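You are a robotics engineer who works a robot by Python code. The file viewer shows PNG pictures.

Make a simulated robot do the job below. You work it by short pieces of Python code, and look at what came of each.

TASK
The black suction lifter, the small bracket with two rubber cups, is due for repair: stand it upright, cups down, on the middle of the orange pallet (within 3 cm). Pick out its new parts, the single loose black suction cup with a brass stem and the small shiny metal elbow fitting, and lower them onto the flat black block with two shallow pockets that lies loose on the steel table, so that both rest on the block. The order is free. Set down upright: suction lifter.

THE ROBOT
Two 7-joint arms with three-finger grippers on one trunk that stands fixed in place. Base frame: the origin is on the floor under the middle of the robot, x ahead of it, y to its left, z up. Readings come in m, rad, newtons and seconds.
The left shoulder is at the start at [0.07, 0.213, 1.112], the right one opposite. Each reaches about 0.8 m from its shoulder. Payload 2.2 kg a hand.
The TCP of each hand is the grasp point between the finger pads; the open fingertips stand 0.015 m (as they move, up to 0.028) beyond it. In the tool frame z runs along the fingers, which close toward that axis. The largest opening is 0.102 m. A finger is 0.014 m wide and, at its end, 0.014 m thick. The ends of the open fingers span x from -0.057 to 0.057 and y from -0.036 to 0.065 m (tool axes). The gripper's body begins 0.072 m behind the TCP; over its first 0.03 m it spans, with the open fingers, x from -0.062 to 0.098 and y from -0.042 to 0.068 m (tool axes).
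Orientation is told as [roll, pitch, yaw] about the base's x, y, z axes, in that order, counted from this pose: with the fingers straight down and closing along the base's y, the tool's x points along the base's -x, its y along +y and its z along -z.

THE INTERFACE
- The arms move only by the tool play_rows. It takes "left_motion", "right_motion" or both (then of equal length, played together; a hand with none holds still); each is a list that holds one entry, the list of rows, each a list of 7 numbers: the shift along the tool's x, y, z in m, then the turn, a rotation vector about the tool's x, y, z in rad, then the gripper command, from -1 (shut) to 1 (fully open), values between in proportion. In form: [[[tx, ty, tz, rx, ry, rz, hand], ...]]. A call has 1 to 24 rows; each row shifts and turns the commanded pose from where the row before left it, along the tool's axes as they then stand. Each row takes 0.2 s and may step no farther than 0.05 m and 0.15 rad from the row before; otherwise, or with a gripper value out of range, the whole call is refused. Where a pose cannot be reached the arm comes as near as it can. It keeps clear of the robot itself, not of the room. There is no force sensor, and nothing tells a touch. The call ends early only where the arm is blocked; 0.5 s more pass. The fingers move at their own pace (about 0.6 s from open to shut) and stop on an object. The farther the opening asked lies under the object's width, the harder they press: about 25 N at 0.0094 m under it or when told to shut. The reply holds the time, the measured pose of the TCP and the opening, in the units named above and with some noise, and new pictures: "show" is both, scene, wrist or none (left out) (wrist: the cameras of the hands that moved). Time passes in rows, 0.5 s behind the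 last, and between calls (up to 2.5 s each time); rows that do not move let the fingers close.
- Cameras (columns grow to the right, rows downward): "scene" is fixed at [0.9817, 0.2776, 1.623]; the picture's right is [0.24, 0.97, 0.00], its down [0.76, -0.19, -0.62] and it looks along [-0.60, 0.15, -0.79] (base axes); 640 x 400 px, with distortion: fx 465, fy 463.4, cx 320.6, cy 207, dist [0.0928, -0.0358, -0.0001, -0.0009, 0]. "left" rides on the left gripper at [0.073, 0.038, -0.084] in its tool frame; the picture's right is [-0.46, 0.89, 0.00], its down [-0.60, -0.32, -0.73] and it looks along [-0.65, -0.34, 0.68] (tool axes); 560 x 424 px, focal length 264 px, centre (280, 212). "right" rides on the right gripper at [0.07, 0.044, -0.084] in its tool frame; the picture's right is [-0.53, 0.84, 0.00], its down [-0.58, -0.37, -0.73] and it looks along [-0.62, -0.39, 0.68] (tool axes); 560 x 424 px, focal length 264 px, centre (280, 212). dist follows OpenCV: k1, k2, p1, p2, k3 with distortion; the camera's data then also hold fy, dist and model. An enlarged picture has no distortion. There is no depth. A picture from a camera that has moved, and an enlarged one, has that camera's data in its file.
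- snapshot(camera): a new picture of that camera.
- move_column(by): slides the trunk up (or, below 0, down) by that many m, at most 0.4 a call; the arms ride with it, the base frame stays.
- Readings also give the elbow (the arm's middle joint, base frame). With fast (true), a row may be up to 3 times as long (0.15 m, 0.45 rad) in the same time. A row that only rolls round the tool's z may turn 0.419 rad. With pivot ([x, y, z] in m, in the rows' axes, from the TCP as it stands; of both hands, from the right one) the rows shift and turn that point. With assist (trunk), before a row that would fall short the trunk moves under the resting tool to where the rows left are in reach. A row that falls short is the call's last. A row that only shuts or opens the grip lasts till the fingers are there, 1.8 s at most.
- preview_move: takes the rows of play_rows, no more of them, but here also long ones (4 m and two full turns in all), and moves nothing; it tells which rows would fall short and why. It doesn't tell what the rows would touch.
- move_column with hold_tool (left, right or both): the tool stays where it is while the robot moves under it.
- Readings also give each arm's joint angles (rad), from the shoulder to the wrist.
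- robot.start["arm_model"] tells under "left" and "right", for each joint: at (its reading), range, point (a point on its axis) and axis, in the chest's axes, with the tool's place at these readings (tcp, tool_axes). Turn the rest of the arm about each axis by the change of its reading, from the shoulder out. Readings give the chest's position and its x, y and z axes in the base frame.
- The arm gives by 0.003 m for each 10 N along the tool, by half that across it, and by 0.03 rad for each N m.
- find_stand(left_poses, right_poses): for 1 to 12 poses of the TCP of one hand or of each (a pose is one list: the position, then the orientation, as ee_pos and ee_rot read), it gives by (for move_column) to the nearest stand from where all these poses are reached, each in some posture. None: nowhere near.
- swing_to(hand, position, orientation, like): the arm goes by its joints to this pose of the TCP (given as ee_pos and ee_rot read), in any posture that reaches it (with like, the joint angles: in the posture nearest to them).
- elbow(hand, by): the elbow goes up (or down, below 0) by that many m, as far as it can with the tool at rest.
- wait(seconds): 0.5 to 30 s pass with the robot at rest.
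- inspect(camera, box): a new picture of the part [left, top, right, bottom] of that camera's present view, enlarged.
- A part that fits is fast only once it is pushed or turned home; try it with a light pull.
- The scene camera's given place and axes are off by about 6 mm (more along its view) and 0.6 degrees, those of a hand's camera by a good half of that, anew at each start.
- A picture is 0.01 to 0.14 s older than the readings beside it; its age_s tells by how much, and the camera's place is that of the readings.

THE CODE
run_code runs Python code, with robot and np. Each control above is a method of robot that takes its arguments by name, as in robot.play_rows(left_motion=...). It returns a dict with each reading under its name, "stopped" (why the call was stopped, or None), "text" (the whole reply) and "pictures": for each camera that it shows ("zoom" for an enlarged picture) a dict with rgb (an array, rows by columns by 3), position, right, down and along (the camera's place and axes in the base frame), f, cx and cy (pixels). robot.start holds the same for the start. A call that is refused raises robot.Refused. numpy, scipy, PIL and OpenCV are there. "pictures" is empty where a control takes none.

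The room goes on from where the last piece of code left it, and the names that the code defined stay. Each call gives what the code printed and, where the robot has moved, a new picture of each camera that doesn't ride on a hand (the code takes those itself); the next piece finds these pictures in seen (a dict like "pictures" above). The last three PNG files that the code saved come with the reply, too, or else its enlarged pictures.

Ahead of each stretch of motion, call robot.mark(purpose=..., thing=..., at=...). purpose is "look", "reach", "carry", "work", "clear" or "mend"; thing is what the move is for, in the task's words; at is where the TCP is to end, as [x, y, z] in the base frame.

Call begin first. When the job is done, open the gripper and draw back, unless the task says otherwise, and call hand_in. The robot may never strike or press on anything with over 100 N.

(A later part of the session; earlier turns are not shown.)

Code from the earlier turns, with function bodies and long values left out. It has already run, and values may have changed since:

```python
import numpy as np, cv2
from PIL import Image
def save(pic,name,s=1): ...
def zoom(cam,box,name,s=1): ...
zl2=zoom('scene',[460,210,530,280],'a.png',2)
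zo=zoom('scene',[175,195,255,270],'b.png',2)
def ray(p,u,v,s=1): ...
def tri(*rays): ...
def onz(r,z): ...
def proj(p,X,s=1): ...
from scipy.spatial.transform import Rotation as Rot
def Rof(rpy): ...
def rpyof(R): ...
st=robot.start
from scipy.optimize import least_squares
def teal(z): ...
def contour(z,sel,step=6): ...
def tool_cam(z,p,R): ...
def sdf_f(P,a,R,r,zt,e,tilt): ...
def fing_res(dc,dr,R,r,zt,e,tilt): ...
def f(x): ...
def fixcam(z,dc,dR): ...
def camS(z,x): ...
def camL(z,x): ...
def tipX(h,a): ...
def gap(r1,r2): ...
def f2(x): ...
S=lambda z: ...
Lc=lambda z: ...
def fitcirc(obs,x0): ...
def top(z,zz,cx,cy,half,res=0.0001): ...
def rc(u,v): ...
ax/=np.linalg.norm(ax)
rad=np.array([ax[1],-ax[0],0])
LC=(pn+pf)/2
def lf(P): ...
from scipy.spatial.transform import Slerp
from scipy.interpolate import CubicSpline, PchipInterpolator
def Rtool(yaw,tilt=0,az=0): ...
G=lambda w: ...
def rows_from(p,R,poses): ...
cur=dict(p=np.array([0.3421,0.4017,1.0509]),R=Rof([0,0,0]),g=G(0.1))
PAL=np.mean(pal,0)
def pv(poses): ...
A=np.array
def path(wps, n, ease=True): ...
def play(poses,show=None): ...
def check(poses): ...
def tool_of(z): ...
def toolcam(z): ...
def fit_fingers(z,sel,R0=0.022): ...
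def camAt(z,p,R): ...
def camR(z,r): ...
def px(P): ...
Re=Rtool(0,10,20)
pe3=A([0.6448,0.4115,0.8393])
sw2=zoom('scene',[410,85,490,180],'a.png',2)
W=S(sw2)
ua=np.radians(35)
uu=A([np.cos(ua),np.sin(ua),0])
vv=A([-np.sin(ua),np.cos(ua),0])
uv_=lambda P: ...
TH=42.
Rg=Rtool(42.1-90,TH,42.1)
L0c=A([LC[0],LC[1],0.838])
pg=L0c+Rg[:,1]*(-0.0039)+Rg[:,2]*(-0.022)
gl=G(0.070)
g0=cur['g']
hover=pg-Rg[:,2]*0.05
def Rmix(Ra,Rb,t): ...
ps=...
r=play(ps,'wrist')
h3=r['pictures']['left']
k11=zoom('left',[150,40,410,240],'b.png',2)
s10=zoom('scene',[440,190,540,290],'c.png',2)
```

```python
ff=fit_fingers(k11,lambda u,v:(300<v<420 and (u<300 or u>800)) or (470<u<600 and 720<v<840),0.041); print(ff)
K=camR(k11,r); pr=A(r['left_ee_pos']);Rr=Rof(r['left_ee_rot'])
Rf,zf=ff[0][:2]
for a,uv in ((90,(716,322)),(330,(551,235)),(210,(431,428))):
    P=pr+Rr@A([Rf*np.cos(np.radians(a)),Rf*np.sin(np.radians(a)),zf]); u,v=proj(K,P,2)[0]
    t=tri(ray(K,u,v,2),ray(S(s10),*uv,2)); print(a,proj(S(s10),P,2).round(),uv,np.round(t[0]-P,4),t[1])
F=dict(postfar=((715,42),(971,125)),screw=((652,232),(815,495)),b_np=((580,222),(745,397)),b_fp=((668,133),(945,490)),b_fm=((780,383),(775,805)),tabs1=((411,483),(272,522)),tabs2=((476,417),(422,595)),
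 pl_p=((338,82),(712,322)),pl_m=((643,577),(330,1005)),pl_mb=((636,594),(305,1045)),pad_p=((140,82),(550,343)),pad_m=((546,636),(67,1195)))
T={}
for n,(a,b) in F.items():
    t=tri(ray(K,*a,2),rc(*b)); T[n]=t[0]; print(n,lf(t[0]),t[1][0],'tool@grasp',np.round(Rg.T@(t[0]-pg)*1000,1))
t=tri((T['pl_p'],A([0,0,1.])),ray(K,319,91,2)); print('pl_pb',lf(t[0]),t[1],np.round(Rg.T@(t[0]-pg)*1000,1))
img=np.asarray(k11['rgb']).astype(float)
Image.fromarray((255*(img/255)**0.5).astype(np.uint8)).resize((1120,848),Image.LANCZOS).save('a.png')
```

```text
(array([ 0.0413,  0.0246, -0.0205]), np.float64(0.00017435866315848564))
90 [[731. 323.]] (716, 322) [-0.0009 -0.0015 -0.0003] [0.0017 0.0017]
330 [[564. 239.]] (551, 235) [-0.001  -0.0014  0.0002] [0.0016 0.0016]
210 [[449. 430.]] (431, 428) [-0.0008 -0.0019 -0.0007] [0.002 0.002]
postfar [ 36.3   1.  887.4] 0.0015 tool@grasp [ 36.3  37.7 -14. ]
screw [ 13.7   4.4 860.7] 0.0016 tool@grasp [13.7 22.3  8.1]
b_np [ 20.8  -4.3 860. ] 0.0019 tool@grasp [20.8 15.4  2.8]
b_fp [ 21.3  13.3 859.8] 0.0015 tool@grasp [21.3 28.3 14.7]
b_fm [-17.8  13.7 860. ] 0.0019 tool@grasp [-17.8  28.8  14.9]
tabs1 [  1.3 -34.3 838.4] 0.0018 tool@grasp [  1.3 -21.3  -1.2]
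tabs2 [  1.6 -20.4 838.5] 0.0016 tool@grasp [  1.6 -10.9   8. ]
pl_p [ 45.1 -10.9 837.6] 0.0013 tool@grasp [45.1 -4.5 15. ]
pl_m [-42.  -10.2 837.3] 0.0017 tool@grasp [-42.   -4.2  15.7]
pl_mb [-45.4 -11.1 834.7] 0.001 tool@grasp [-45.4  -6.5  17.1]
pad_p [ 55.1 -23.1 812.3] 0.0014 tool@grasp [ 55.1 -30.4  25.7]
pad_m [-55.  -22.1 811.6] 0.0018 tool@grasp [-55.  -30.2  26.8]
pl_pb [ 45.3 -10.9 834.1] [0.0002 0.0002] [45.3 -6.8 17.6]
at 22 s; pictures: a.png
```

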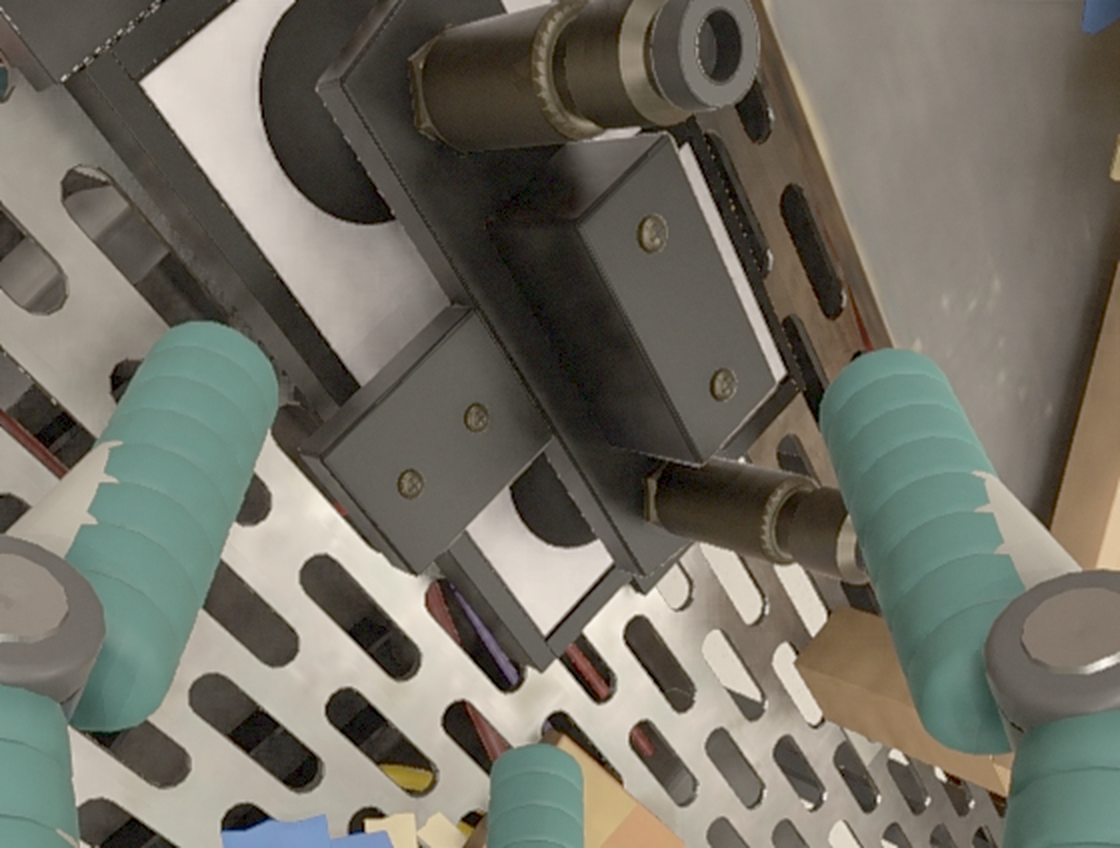

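```python
Z0=S(zl2); off=A([0.0020,0.0028,0.0003])
Z=fixcam(Z0,off,np.eye(3))
for a,uv in ((90,(716,322)),(330,(551,235)),(210,(431,428))):
    P=pr+Rr@A([Rf*np.cos(np.radians(a)),Rf*np.sin(np.radians(a)),zf]); u,v=proj(K,P,2)[0]
    t=tri(ray(K,u,v,2),ray(fixcam(S(s10),off,np.eye(3)),*uv,2)); print(a,np.round(t[0]-P,4),t[1])
for n,(a,b) in F.items():
    t=tri(ray(K,*a,2),rc(*b)); T[n]=t[0]; print(n,lf(t[0]),t[1][0],'tool@grasp',np.round(Rg.T@(t[0]-pg)*1000,1))
for n,m,uv in (('pl_pb','pl_p',(319,91)),):
    t=tri((T[m],A([0,0,1.])),ray(K,*uv,2)); T[n]=t[0]; print(n,lf(t[0]),t[1],np.round(Rg.T@(t[0]-pg)*1000,1))
print('lower edge',[lf(onz(ray(K,u,v,2),0.8318)) for u,v in [(319,91),(450,300),(548,457),(628,578)]])
print('cups',lf(A([*fitcirc([(K,u,v,2) for u,v in [(259,90),(270,155),(310,205),(375,224),(270,30)]],[0.54,0.74,0.813,0.015])[0][:2],0.813])))
print([lf(onz(ray(K,u,v,2),0.813)) for u,v in [(259,90),(270,155),(310,205),(375,224),(270,30)]])
print('fixture rim',[lf(onz(ray(K,u,v,2),0.8125)) for u,v in [(543,672),(88,62)]])
```

```text
90 [ 0.0006 -0.0001 -0.0005] [0.0001 0.0001]
330 [-0.      0.      0.0002] [0.0001 0.0001]
210 [ 0.0002 -0.0004 -0.0005] [0.0003 0.0003]
postfar [ 36.5   3.3 886.7] 0.0 tool@grasp [ 36.5  38.9 -12. ]
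screw [ 13.9   6.3 860.2] 0.0 tool@grasp [14.  23.5  9.7]
b_np [ 21.1  -2.3 859.5] 0.0003 tool@grasp [21.1 16.6  4.5]
b_fp [ 21.6  15.4 859.2] 0.0001 tool@grasp [21.6 29.5 16.5]
b_fm [-17.7  15.7 859.7] 0.0003 tool@grasp [-17.7  30.1  16.4]
tabs1 [  1.6 -32.5 838.3] 0.0 tool@grasp [  1.6 -20.1  -0. ]
tabs2 [  1.9 -18.6 838.3] 0.0001 tool@grasp [ 1.9 -9.7  9.3]
pl_p [ 45.5  -8.9 836.8] 0.0003 tool@grasp [45.5 -3.5 16.9]
pl_m [-41.7  -8.4 837.2] 0.0001 tool@grasp [-41.7  -2.9  17. ]
pl_mb [-45.1  -9.3 834.6] 0.0007 tool@grasp [-45.1  -5.3  18.3]
pad_p [ 55.6 -21.2 811.7] 0.0003 tool@grasp [ 55.6 -29.5  27.3]
pad_m [-54.6 -20.4 811.6] 0.0 tool@grasp [-54.6 -28.9  28. ]
pl_pb [ 45.2  -9.  830.7] [0.0004 0.0004] [45.2 -7.7 21.4]
lower edge [array([ 45.1,  -9.7, 831.8]), array([ 14.4,  -9.5, 831.8]), array([-15.2,  -9.3, 831.8]), array([-43.7,  -8.4, 831.8])]
cups [ 72.3 -76.8 813. ]
[array([ 46.4,  -8.7, 813. ]), array([ 39.5, -12.7, 813. ]), array([ 31.3, -11.8, 813. ]), array([ 23.3,  -4.9, 813. ]), array([ 51. ,  -2.5, 813. ])]
fixture rim [array([-59.4, -25.5, 812.5]), array([ 60.7, -25.8, 812.5])]
at 22 s; pictures: none, as the robot has not moved
```

```python
pg2=pg+Rg@A([0.0018,0.0026,0.0018])
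robot.mark(purpose='reach',thing='black suction lifter',at=[*map(float,pg2)])
ps=path([(pg2-Rg[:,2]*0.025,Rg,gl),(pg2,Rg,gl)],5); check(ps)
r=play(ps,'wrist'); r12=r
k12=zoom('left',[150,60,410,260],'a.png',2)
s11=zoom('scene',[450,200,530,285],'b.png',2)
K=camR(k12,r); pr=A(r['left_ee_pos']);Rr=Rof(r['left_ee_rot'])
print({n:proj(K,T[n],2)[0].round() for n in T})
```

```text
5 max step 0.0136 0.0 every row is in reach
stopped None t 23.9 pos [0.55   0.7055 0.8506] err [ 0.0001  0.0013 -0.0015] roterr [-0.0014  0.0001  0.    ] w 0.0675 elbow [0.1977, 0.4764, 1.0386] q [0.935, 1.14, -0.852, 0.831, 0.986, -0.817, -1.093] chest [-0.0005, -0.0007, 1.111]
a.png (424, 560, 3) 558.6 280.0 322.2
b.png (397, 640, 3) 2180.6 -464.4 32.8
{'postfar': array([787., 254.]), 'screw': array([682., 409.]), 'b_np': array([585., 414.]), 'b_fp': array([704., 283.]), 'b_fm': array([837., 556.]), 'tabs1': array([370., 696.]), 'tabs2': array([454., 605.]), 'pl_p': array([265., 221.]), 'pl_m': array([662., 747.]), 'pl_mb': array([655., 757.]), 'pad_p': array([ 13., 202.]), 'pad_m': array([543., 783.]), 'pl_pb': array([241., 221.])}
at 24 s; pictures: scene, a.png, b.png
```

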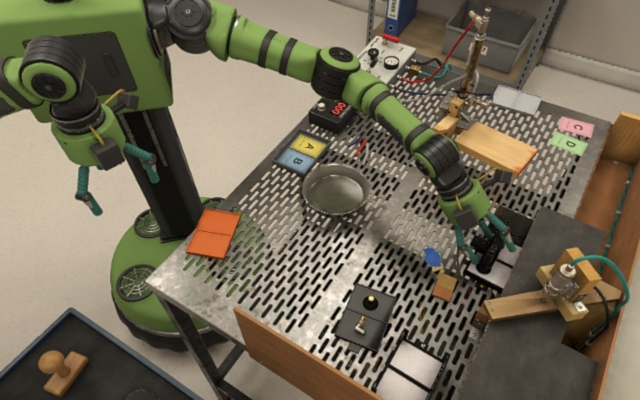

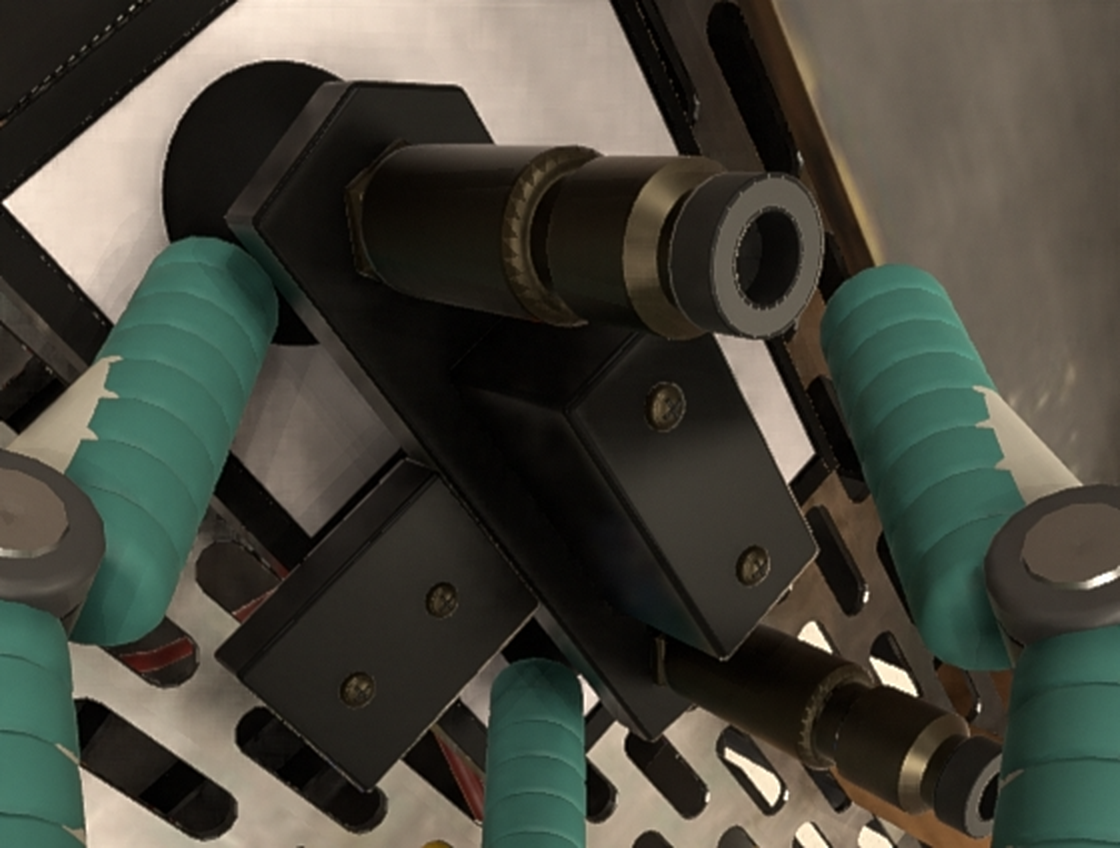

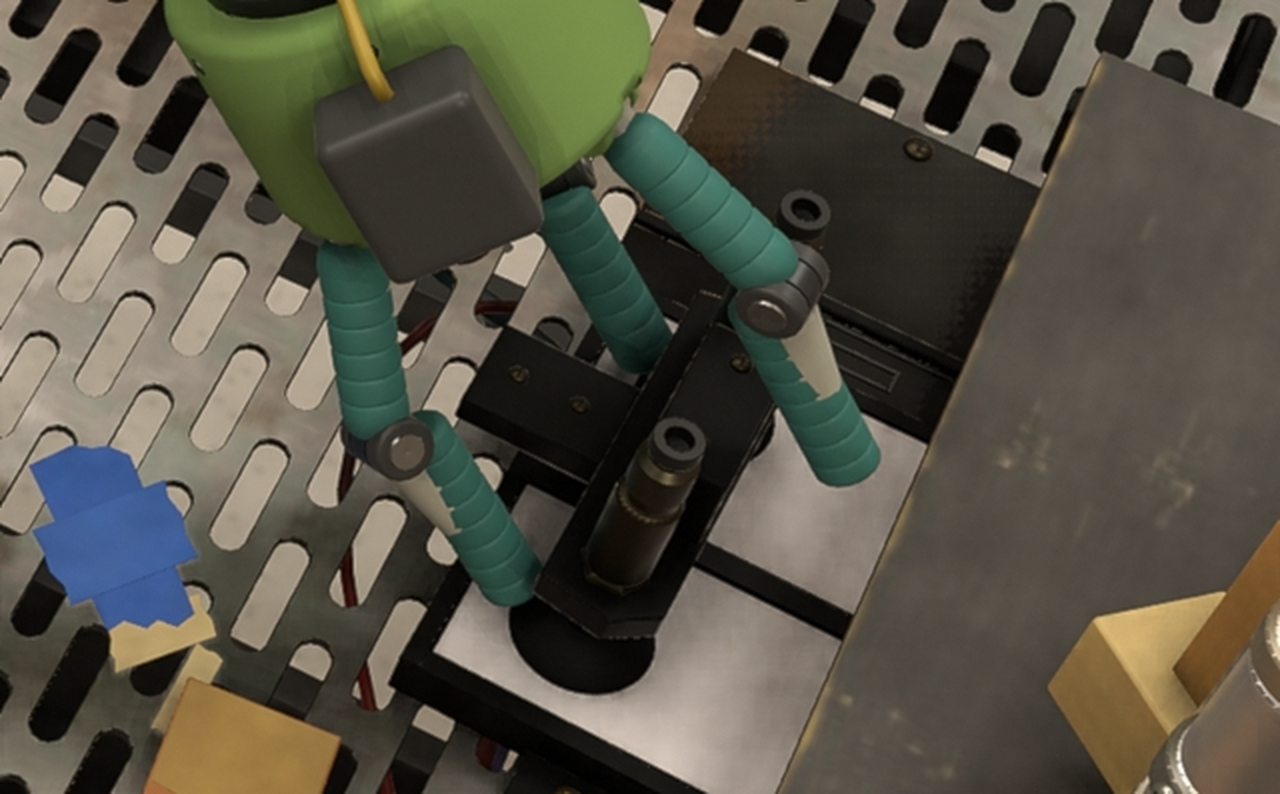

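```python
def pnp(z,obs,p0,R0,rot=True):
    def g(x):
        Kk=camAt(z,p0+x[:3],Rot.from_rotvec(x[3:]).as_matrix()@R0)
        return np.r_[np.concatenate([(proj(Kk,T[n],2)[0]-uv)/3 for n,uv in obs.items()]),x[3:]/(0.1 if rot else 0.002)]
    s=least_squares(g,np.zeros(6),x_scale=0.001,loss='soft_l1')
    return p0+s.x[:3],Rot.from_rotvec(s.x[3:]).as_matrix()@R0,s
obs=dict(postfar=(768,258),screw=(665,406),b_np=(568,411),b_fm=(819,551),tabs1=(357,689),tabs2=(442,599),pl_p=(255,222),pl_pb=(226,216),pad_p=(3,202),pl_m=(652,738))
p_,R_,s=pnp(k12,obs,pr,Rr,False); print(s.x.round(4),np.abs(s.fun).max())
for n in ('b_fp','b_fm','pl_pb','pl_p','pl_m','pad_p','pad_m'): print(n,np.round(R_.T@(T[n]-p_)*1000,1))
```

```text
[ 0.0003  0.      0.0021 -0.0014 -0.001  -0.0004] 2.2952026186899275
b_fp [19.  25.7 14.3]
b_fm [-20.2  26.2  14.3]
pl_pb [ 42.8 -11.5  19.1]
pl_p [43.1 -7.3 14.7]
pl_m [-44.2  -6.8  14.9]
pad_p [ 53.2 -33.3  25.1]
pad_m [-57.  -32.9  26. ]
at 24 s; pictures: none, as the robot has not moved
```

```python
gg=G(0.043)
r=play([(pg2,Rg,G(0.056)),(pg2,Rg,gg)],'wrist'); r13=r
k13=zoom('left',[150,60,410,260],'a.png',2)
s12=zoom('scene',[450,200,530,285],'b.png',2)
```

```text
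stopped None t 24.8 pos [0.5501 0.7044 0.8511] err [ 0.0002  0.0002 -0.001 ] roterr [-0.0029 -0.0012 -0.001 ] w 0.052 elbow [0.1977, 0.4764, 1.0386] q [0.935, 1.14, -0.852, 0.833, 0.986, -0.819, -1.091] chest [-0.0007, -0.0008, 1.111]
a.png (424, 560, 3) 558.6 280.0 322.2
b.png (397, 640, 3) 2180.6 -464.4 32.8
at 25 s; pictures: scene, a.png, b.png
```

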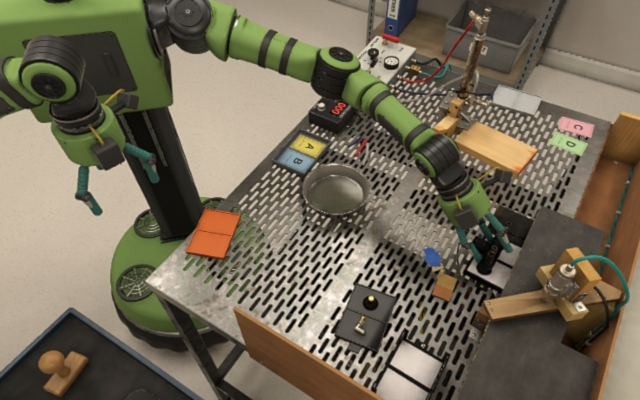

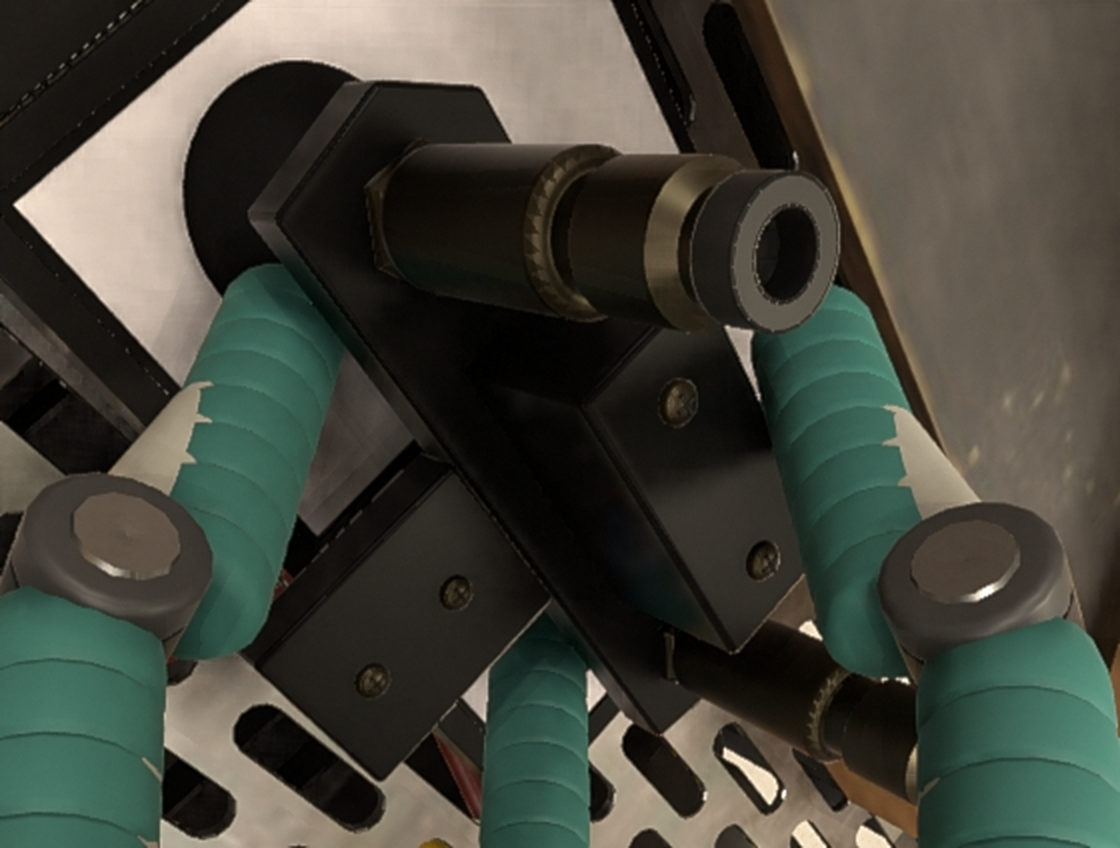

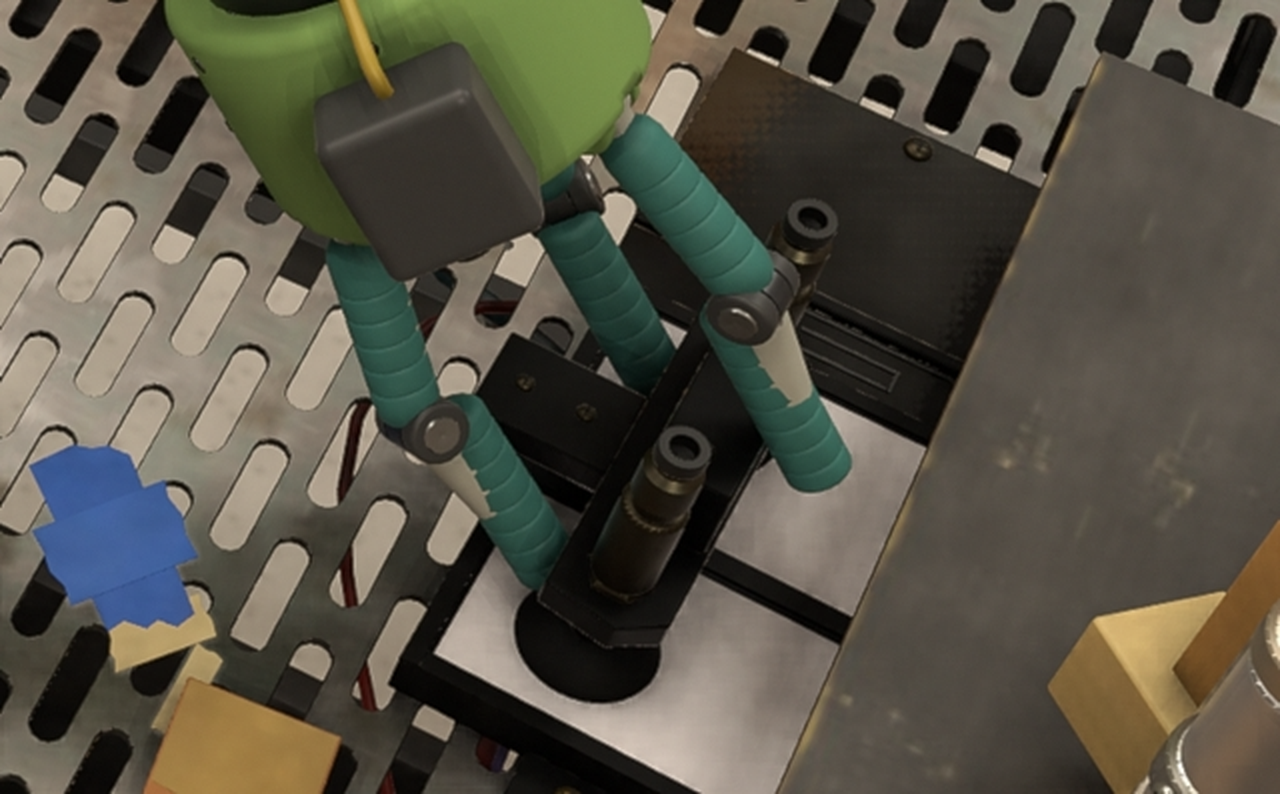

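```python
obs13=dict(postfar=(785,251),screw=(678,402),b_np=(581,405),tabs1=(372,680),tabs2=(456,592),pl_p=(276,221),pl_pb=(248,215),pl_m=(660,734))
p_,R_,s=pnp(k13,obs13,pg2,Rg,True); print(s.x.round(4),np.abs(s.fun).max())
Cb=LC+ax*0.002+rad*0.0032; Cb[2]=0.8116
Ct=R_.T@(Cb-p_); print('bottom centre in tool',Ct,'up in tool',R_.T@A([0,0,1.]),Rg.T@A([0,0,1.]))
Ct=Rg.T@(Cb+rad*0.0015-(pg2+A([0.0003,0.001,0.0005]))); print(Ct)
def Rz(d): return Rot.from_euler('z',np.radians(d)).as_matrix()
def plan(turn,n=22,hz=0.02):
    Rp=Rz(turn)@Rg; pp=A([PAL[0]+0.001,PAL[1]+0.001,0.8072])-Rp@Ct
    w=[(pg2+A([-0.003,-0.003,0.035]),Rg,gg),(A([0.53,0.655,0.925]),Rz(turn*0.06)@Rg,gg),(A([0.47,0.42,0.93]),Rz(turn*0.55)@Rg,gg),(A([0.395,0.225,0.905]),Rz(turn*0.96)@Rg,gg),(pp+A([0,0,hz]),Rp,gg)]
    return path(w,n),pp,Rp
for turn in (-156.9,-175,-190):
    ps,pp,Rp=plan(turn,24)
    rows=rows_from(cur['p'],cur['R'],ps[1::2]+[(pp,Rp,gg),(pp-Rp[:,2]*0.11,Rp,gg)])
    print(turn,pp,robot.preview_move(left_motion=[rows])['text'])
```

```text
[-0.0018  0.0009  0.0012 -0.0069 -0.007   0.0003] 1.6211975554866929
bottom centre in tool [-0.0013003  -0.0142384   0.04332785] up in tool [-0.00986187  0.66951828 -0.74273011] [-1.60710984e-16  6.69130606e-01 -7.43144825e-01]
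[-0.00033994 -0.01387076  0.0427377 ]
-156.9 [0.379255   0.18963486 0.84824166] every row is in reach
-175 [0.3839738  0.18634116 0.84824166] left hand would fall short: row 12, 13, 14 (row 12: joint 6, 7 at its end (1 is at the shoulder); short by 0.037 m and 0.087 rad; another posture of the arm reaches the last pose; with assist the robot looks for a place from which the rows are in reach)
-190 [0.38694876 0.18260584 0.84824166] left hand would fall short: row 9, 10, 11, 12, 13, 14 (row 9: joint 6, 7 at its end (1 is at the shoulder); short by 0.01 m and 0.087 rad; another posture of the arm reaches the last pose; with assist the robot looks for a place from which the rows are in reach)
at 25 s; pictures: scene
```

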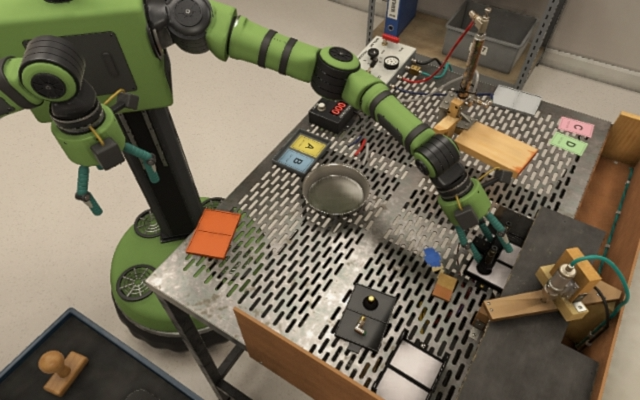

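```python
am=st['arm_model']['left']; q0=A(am['at']); PT=A(am['point']); AXs=A(am['axis']); AXs=AXs/np.linalg.norm(AXs,axis=1)[:,None]; rng=A(am['range'])
chest=A([0,0,1.112])
def fk(q):
    R=np.eye(3);t=np.zeros(3);pts=[]
    for i in range(7):
        pts.append(R@PT[i]+t+chest)
        Ri=Rot.from_rotvec(AXs[i]*(q[i]-q0[i])).as_matrix()
        t=R@(PT[i]-Ri@PT[i])+t; R=R@Ri
    return R@A(am['tcp'])+t+chest,R@A(am['tool_axes']).T,pts
qn=A(r['left_joint angles']); print(fk(qn)[0],r['left_ee_pos'])
def ik(p,R,q,w=0.003):
    qs=q.copy()
    def g(x):
        a,b,_=fk(x); return np.r_[a-p,0.3*Rot.from_matrix(b@R.T).as_rotvec(),w*(x-qs)]
    return least_squares(g,q).x
for turn in (-156.9,-147,-137):
    ps,pp,Rp=plan(turn,24); q=qn.copy(); out=[]
    for p1,R1,_ in ps+[(pp,Rp,0),(pp-Rp[:,2]*0.1,Rp,0)]:
        q=ik(p1,R1,q); out.append(np.r_[q,fk(q)[2][3]])
    print(turn); print(np.round(out[5::5]+out[-2:-1],2))
```

```text
[0.54998477 0.70473236 0.85332785] [0.5501, 0.7044, 0.8511]
-156.9
[[ 0.82  1.55 -0.89  1.5   1.32 -0.8  -1.21  0.1   0.51  1.11]
 [ 0.84  1.66 -0.97  1.67  2.   -0.78 -2.16  0.08  0.52  1.13]
 [ 0.9   1.49 -0.94  1.73  2.17 -1.17 -2.72  0.12  0.51  1.1 ]
 [ 0.96  1.22 -0.97  1.81  2.09 -1.45 -2.91  0.18  0.49  1.05]
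 [ 1.04  1.14 -0.97  1.67  2.1  -1.65 -3.04  0.21  0.48  1.05]
 [ 0.89  1.09 -1.05  1.84  1.98 -1.4  -2.98  0.2   0.47  1.02]]
-147
[[ 0.82  1.54 -0.88  1.49  1.28 -0.82 -1.16  0.11  0.51  1.1 ]
 [ 0.83  1.67 -0.98  1.72  1.91 -0.73 -2.02  0.08  0.52  1.13]
 [ 0.89  1.55 -0.96  1.81  2.15 -1.05 -2.6   0.1   0.51  1.11]
 [ 0.93  1.29 -0.98  1.9   2.09 -1.31 -2.79  0.16  0.5   1.06]
 [ 0.98  1.28 -0.96  1.81  2.14 -1.48 -2.93  0.17  0.5   1.06]
 [ 0.85  1.19 -1.06  1.93  1.98 -1.24 -2.86  0.18  0.48  1.03]]
-137
[[ 0.83  1.52 -0.88  1.48  1.24 -0.84 -1.11  0.11  0.51  1.1 ]
 [ 0.82  1.69 -0.98  1.76  1.81 -0.69 -1.85  0.07  0.52  1.13]
 [ 0.88  1.6  -0.98  1.9   2.1  -0.93 -2.46  0.09  0.52  1.11]
 [ 0.9   1.37 -0.99  2.    2.06 -1.16 -2.66  0.15  0.5   1.07]
 [ 0.92  1.43 -0.96  1.95  2.17 -1.3  -2.83  0.13  0.51  1.08]
 [ 0.81  1.28 -1.07  2.04  1.95 -1.07 -2.72  0.16  0.49  1.05]]
at 25 s; pictures: none, as the robot has not moved
```

```python
turn=-145.
Rp=Rz(turn)@Rg; pp=A([PAL[0]+0.001,PAL[1]+0.001,0.8072])-Rp@Ct
robot.mark(purpose='carry',thing='black suction lifter',at=[*map(float,pp)])
ps=path([(pg2+A([-0.002,-0.002,0.025]),Rg,gg),(A([0.535,0.675,0.912]),Rz(-6)@Rg,gg)],6); check(ps)
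r=play(ps,'wrist')
k14=zoom('left',[150,60,410,260],'a.png',2)
s13=zoom('scene',[440,170,540,275],'b.png',2)
```

```text
6 max step 0.0151 0.035 every row is in reach
stopped None t 26.5 pos [0.535  0.6762 0.9119] err [ 0.      0.0012 -0.0001] roterr [-0.007   0.0011  0.0027] w 0.052 elbow [0.1537, 0.5006, 1.0701] q [0.929, 1.335, -0.866, 1.161, 1.08, -0.925, -1.054] chest [0.0007, 0.0006, 1.1109]
a.png (424, 560, 3) 558.6 280.0 322.2
b.png (397, 640, 3) 1762.6 -313.6 139.8
at 27 s; pictures: scene, a.png, b.png
```

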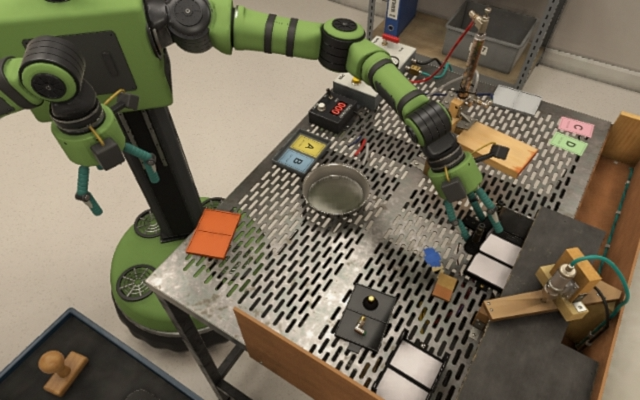

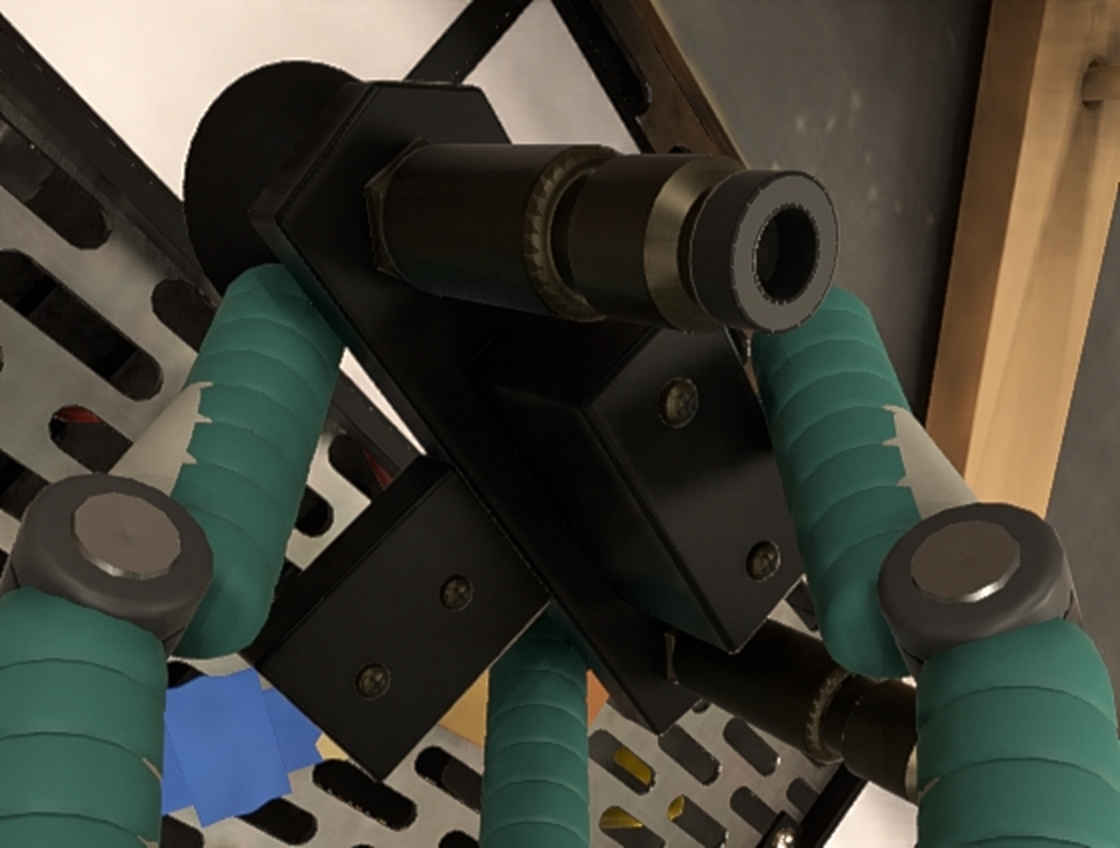

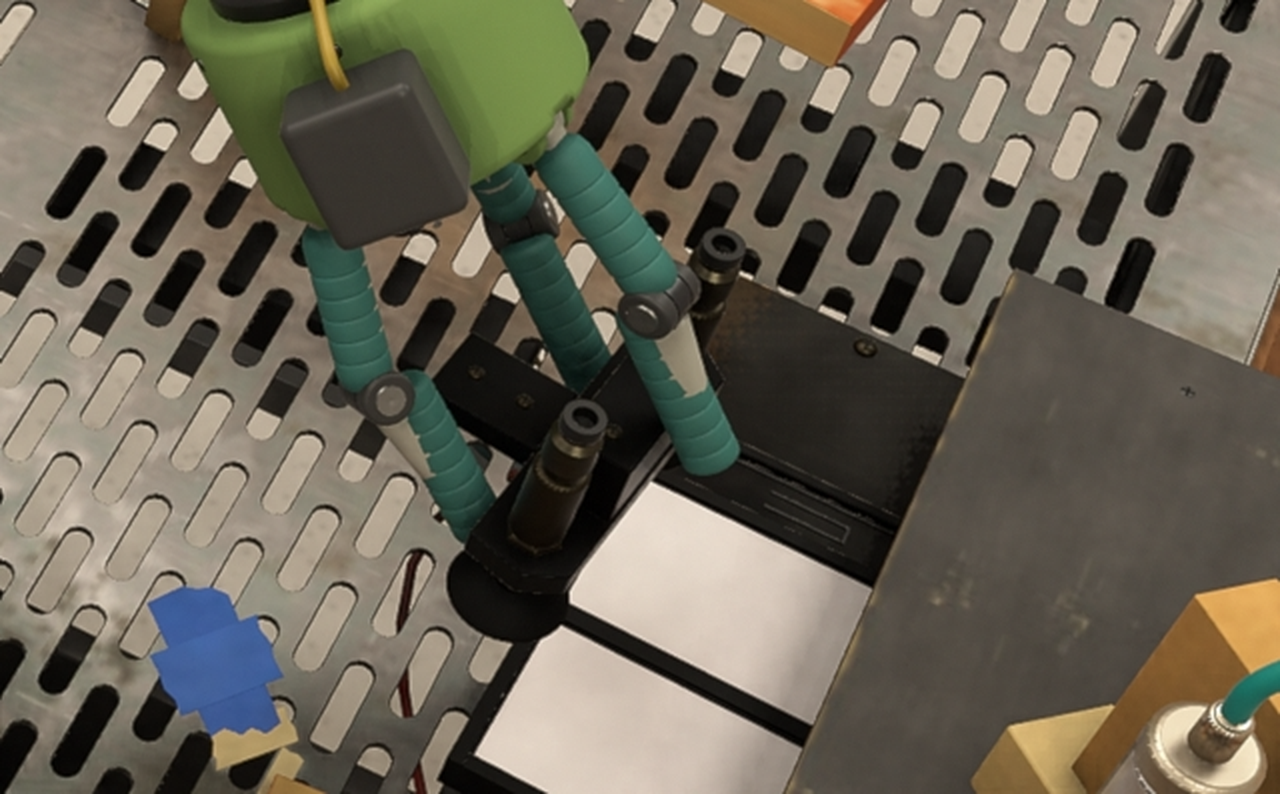

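```python
n=22
tt=np.arange(1,n+1)/n; te=0.45*tt+0.55*(3*tt**2-2*tt**3)
wp=A([cur['p'],[0.515,0.55,0.922],[0.465,0.39,0.92],[0.405,0.25,0.897],pp+A([0,0,0.018])])
sd=np.r_[0,np.cumsum(np.linalg.norm(np.diff(wp,axis=0),axis=1))]; sd/=sd[-1]
fp=CubicSpline(sd,wp,bc_type='natural')
ps=[(fp(x),Rz(-6+(turn+6)*x)@Rg,gg) for x in te]
check(ps+[(pp,Rp,gg)]); print(np.round([p[0] for p in ps][::2],3))
rows=np.array(rows_from(cur['p'],cur['R'],ps))
if np.linalg.norm(rows[:,3:6],axis=1).max()<0.15 and robot.preview_move(left_motion=[rows.tolist()])['text'].startswith('every'):
    r=play(ps,'wrist'); r15=r
    save(r['pictures']['left'],'a.png',2)
    k15=zoom('left',[110,10,430,260],'c.png',2)
    s14=zoom('scene',[170,170,270,275],'b.png',2)
```

```text
23 max step 0.0304 0.14 every row is in reach
[[0.533 0.663 0.913]
 [0.529 0.629 0.916]
 [0.522 0.585 0.92 ]
 [0.511 0.534 0.923]
 [0.496 0.479 0.923]
 [0.477 0.422 0.921]
 [0.455 0.365 0.919]
 [0.433 0.312 0.913]
 [0.412 0.266 0.903]
 [0.394 0.228 0.887]
 [0.381 0.201 0.872]]
stopped None t 31.5 pos [0.3755 0.1921 0.8666] err [-0.0002  0.0012  0.0004] roterr [-0.0024 -0.0015  0.0006] w 0.052 elbow [0.176, 0.4868, 1.0375] q [0.796, 1.204, -0.951, 1.974, 1.97, -1.258, -2.794] chest [-0.0001, 0.001, 1.1152]
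c.png (424, 560, 3) 446.9 297.0 342.6
b.png (397, 640, 3) 1755.8 696.6 139.8
at 32 s; pictures: scene, a.png, c.png, b.png
```

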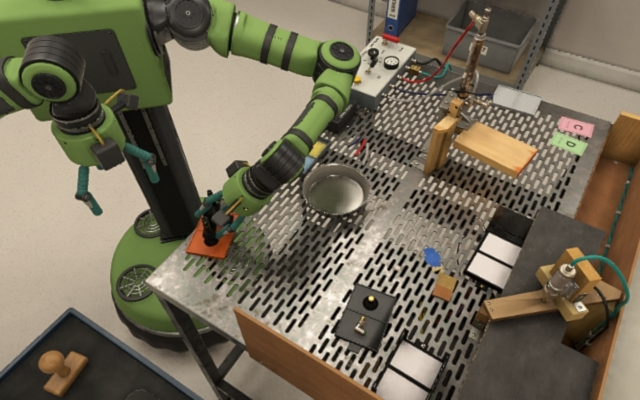

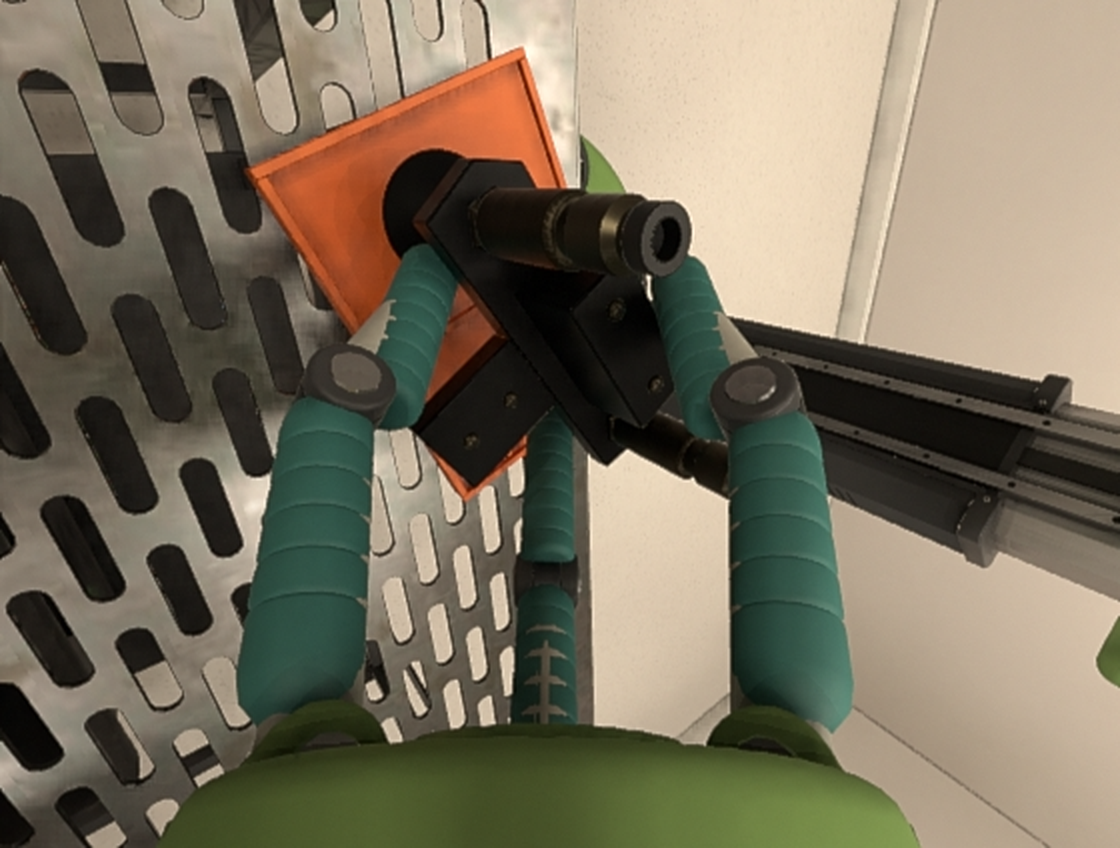

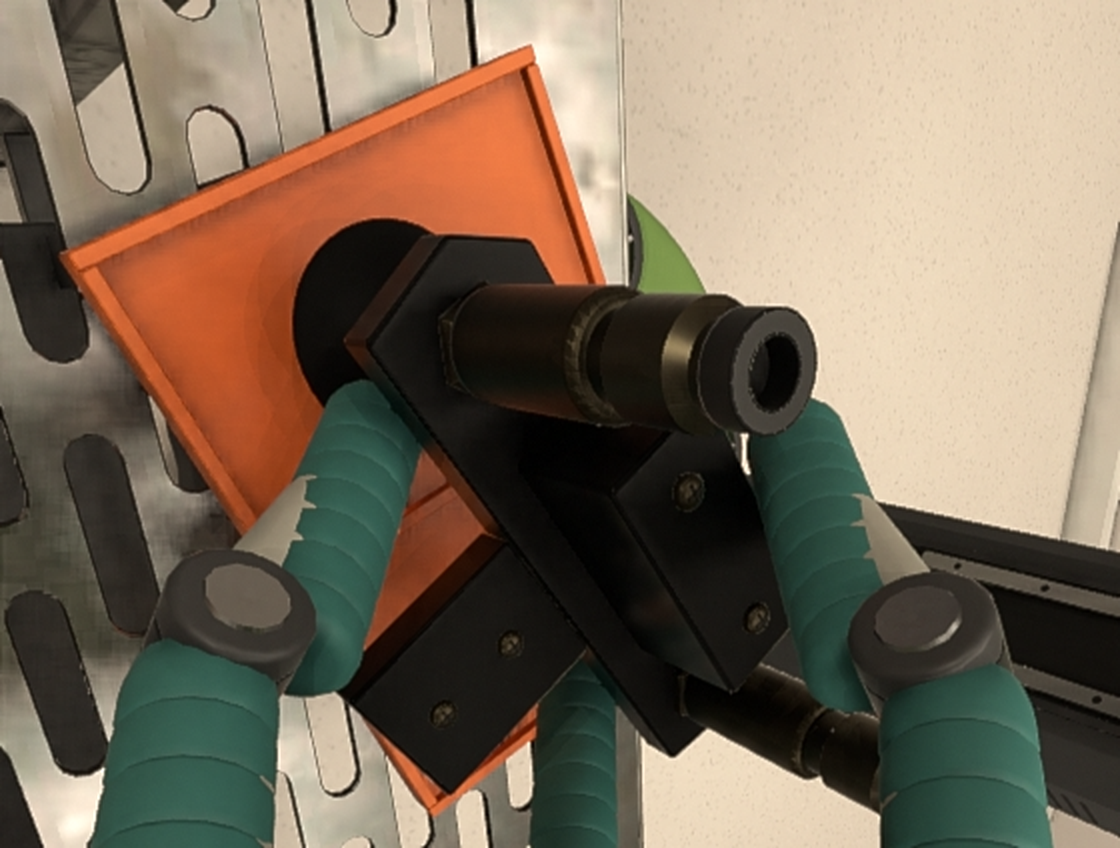

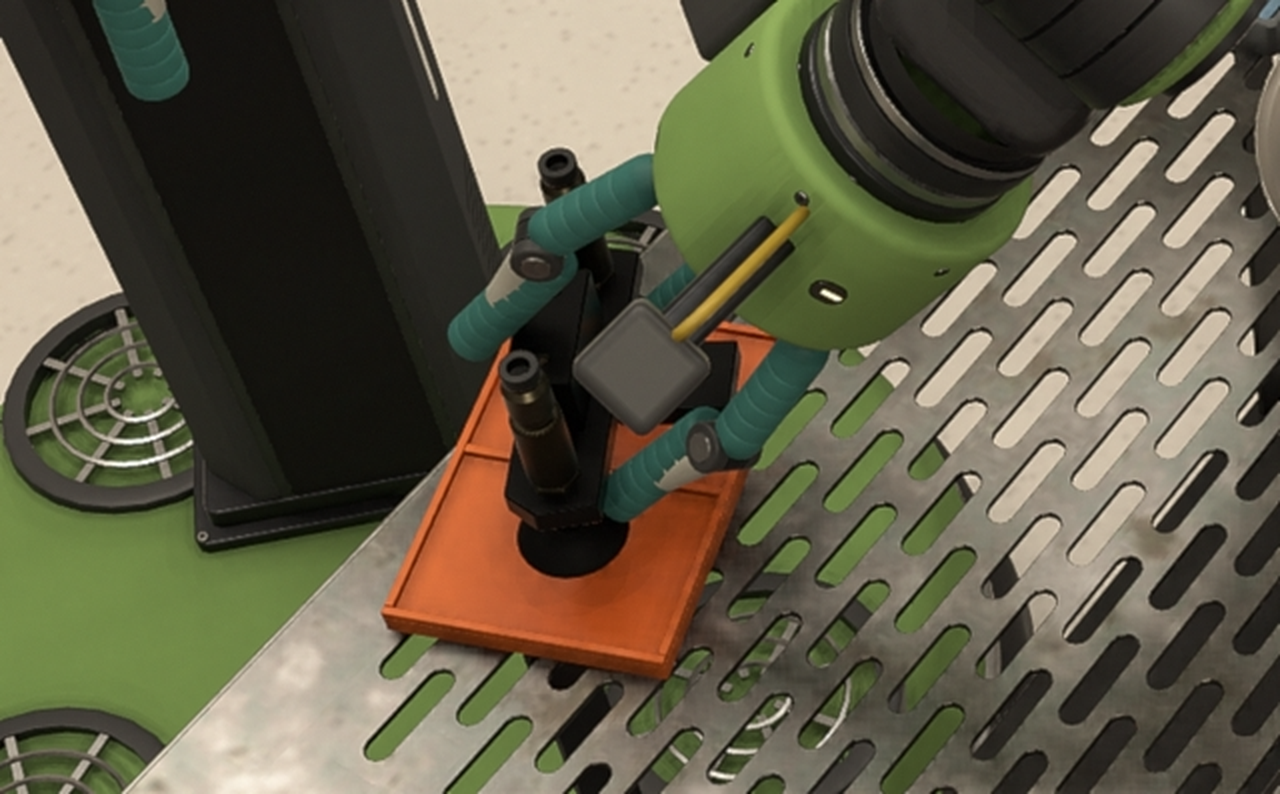

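```python
K=camR(k15,r); pr=A(r['left_ee_pos']);Rr=Rof(r['left_ee_rot']); SS=S(s14)
c_a=tri(ray(K,63,254,2),ray(SS,666,665,2)); c_b=tri(ray(K,532,45,2),ray(SS,384,612,2)); c_c=tri(ray(K,434,816,2),ray(S(zo),907,202,2))
print(c_a,c_b,c_c,'centre',(c_b[0]+c_c[0])/2)
cupc=fitcirc([(K,u,v,2) for u,v in [(293,320),(385,219),(310,258),(345,226),(302,370),(428,231)]]+[(SS,u,v,2) for u,v in [(518,538),(570,577),(627,535),(533,566),(610,563)]],[0.40,0.165,0.826,0.015]); print('cup',cupc)
pt=tri(ray(K,774,371,2),ray(SS,519,366,2)); print('post top',pt)
print('predicted bottom centre',pr+Rr@Ct,'cup',pr+Rr@(Ct+A([0.0344,0,0])))
print('far post',onz(ray(SS,557,161,2),pt[0][2]))
```

```text
(array([0.4392, 0.1849, 0.8069]), array([0.0004, 0.0004])) (array([0.4058, 0.1116, 0.8098]), array([0.0003, 0.0003])) (array([0.329 , 0.233 , 0.8006]), array([0.0003, 0.0003])) centre [0.3674 0.1723 0.8052]
cup (array([0.4043, 0.1672, 0.8278, 0.0149]), np.float64(0.00019))
post top (array([0.4032, 0.1673, 0.9015]), array([0.0004, 0.0004]))
predicted bottom centre [0.37115747 0.1742492  0.8255937 ] cup [0.40469345 0.16658802 0.8256625 ]
far post [0.3356 0.1827 0.9015]
at 32 s; pictures: none, as the robot has not moved
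```

```python
pp2=pp+A([0.0003,-0.002,-0.0015])
robot.mark(purpose='carry',thing='black suction lifter',at=[*map(float,pp2)])
ps=path([(pp2,Rp,gg)],4); check(ps)
r=play(ps,'wrist')
k16=zoom('left',[110,10,430,260],'a.png',2)
s15=zoom('scene',[180,195,250,268],'b.png',2)
```

```text
4 max step 0.0061 0.0 every row is in reach
stopped None t 32.8 pos [0.3758 0.1892 0.8461] err [-0.0002  0.0003 -0.0006] roterr [-0.0024 -0.0015  0.0026] w 0.052 elbow [0.1775, 0.4866, 1.0335] q [0.796, 1.194, -1.012, 1.951, 1.955, -1.213, -2.827] chest [0.0001, 0.0009, 1.1149]
a.png (424, 560, 3) 446.9 297.0 342.6
b.png (397, 640, 3) 2525.4 889.3 65.3
at 33 s; pictures: scene, a.png, b.png
```

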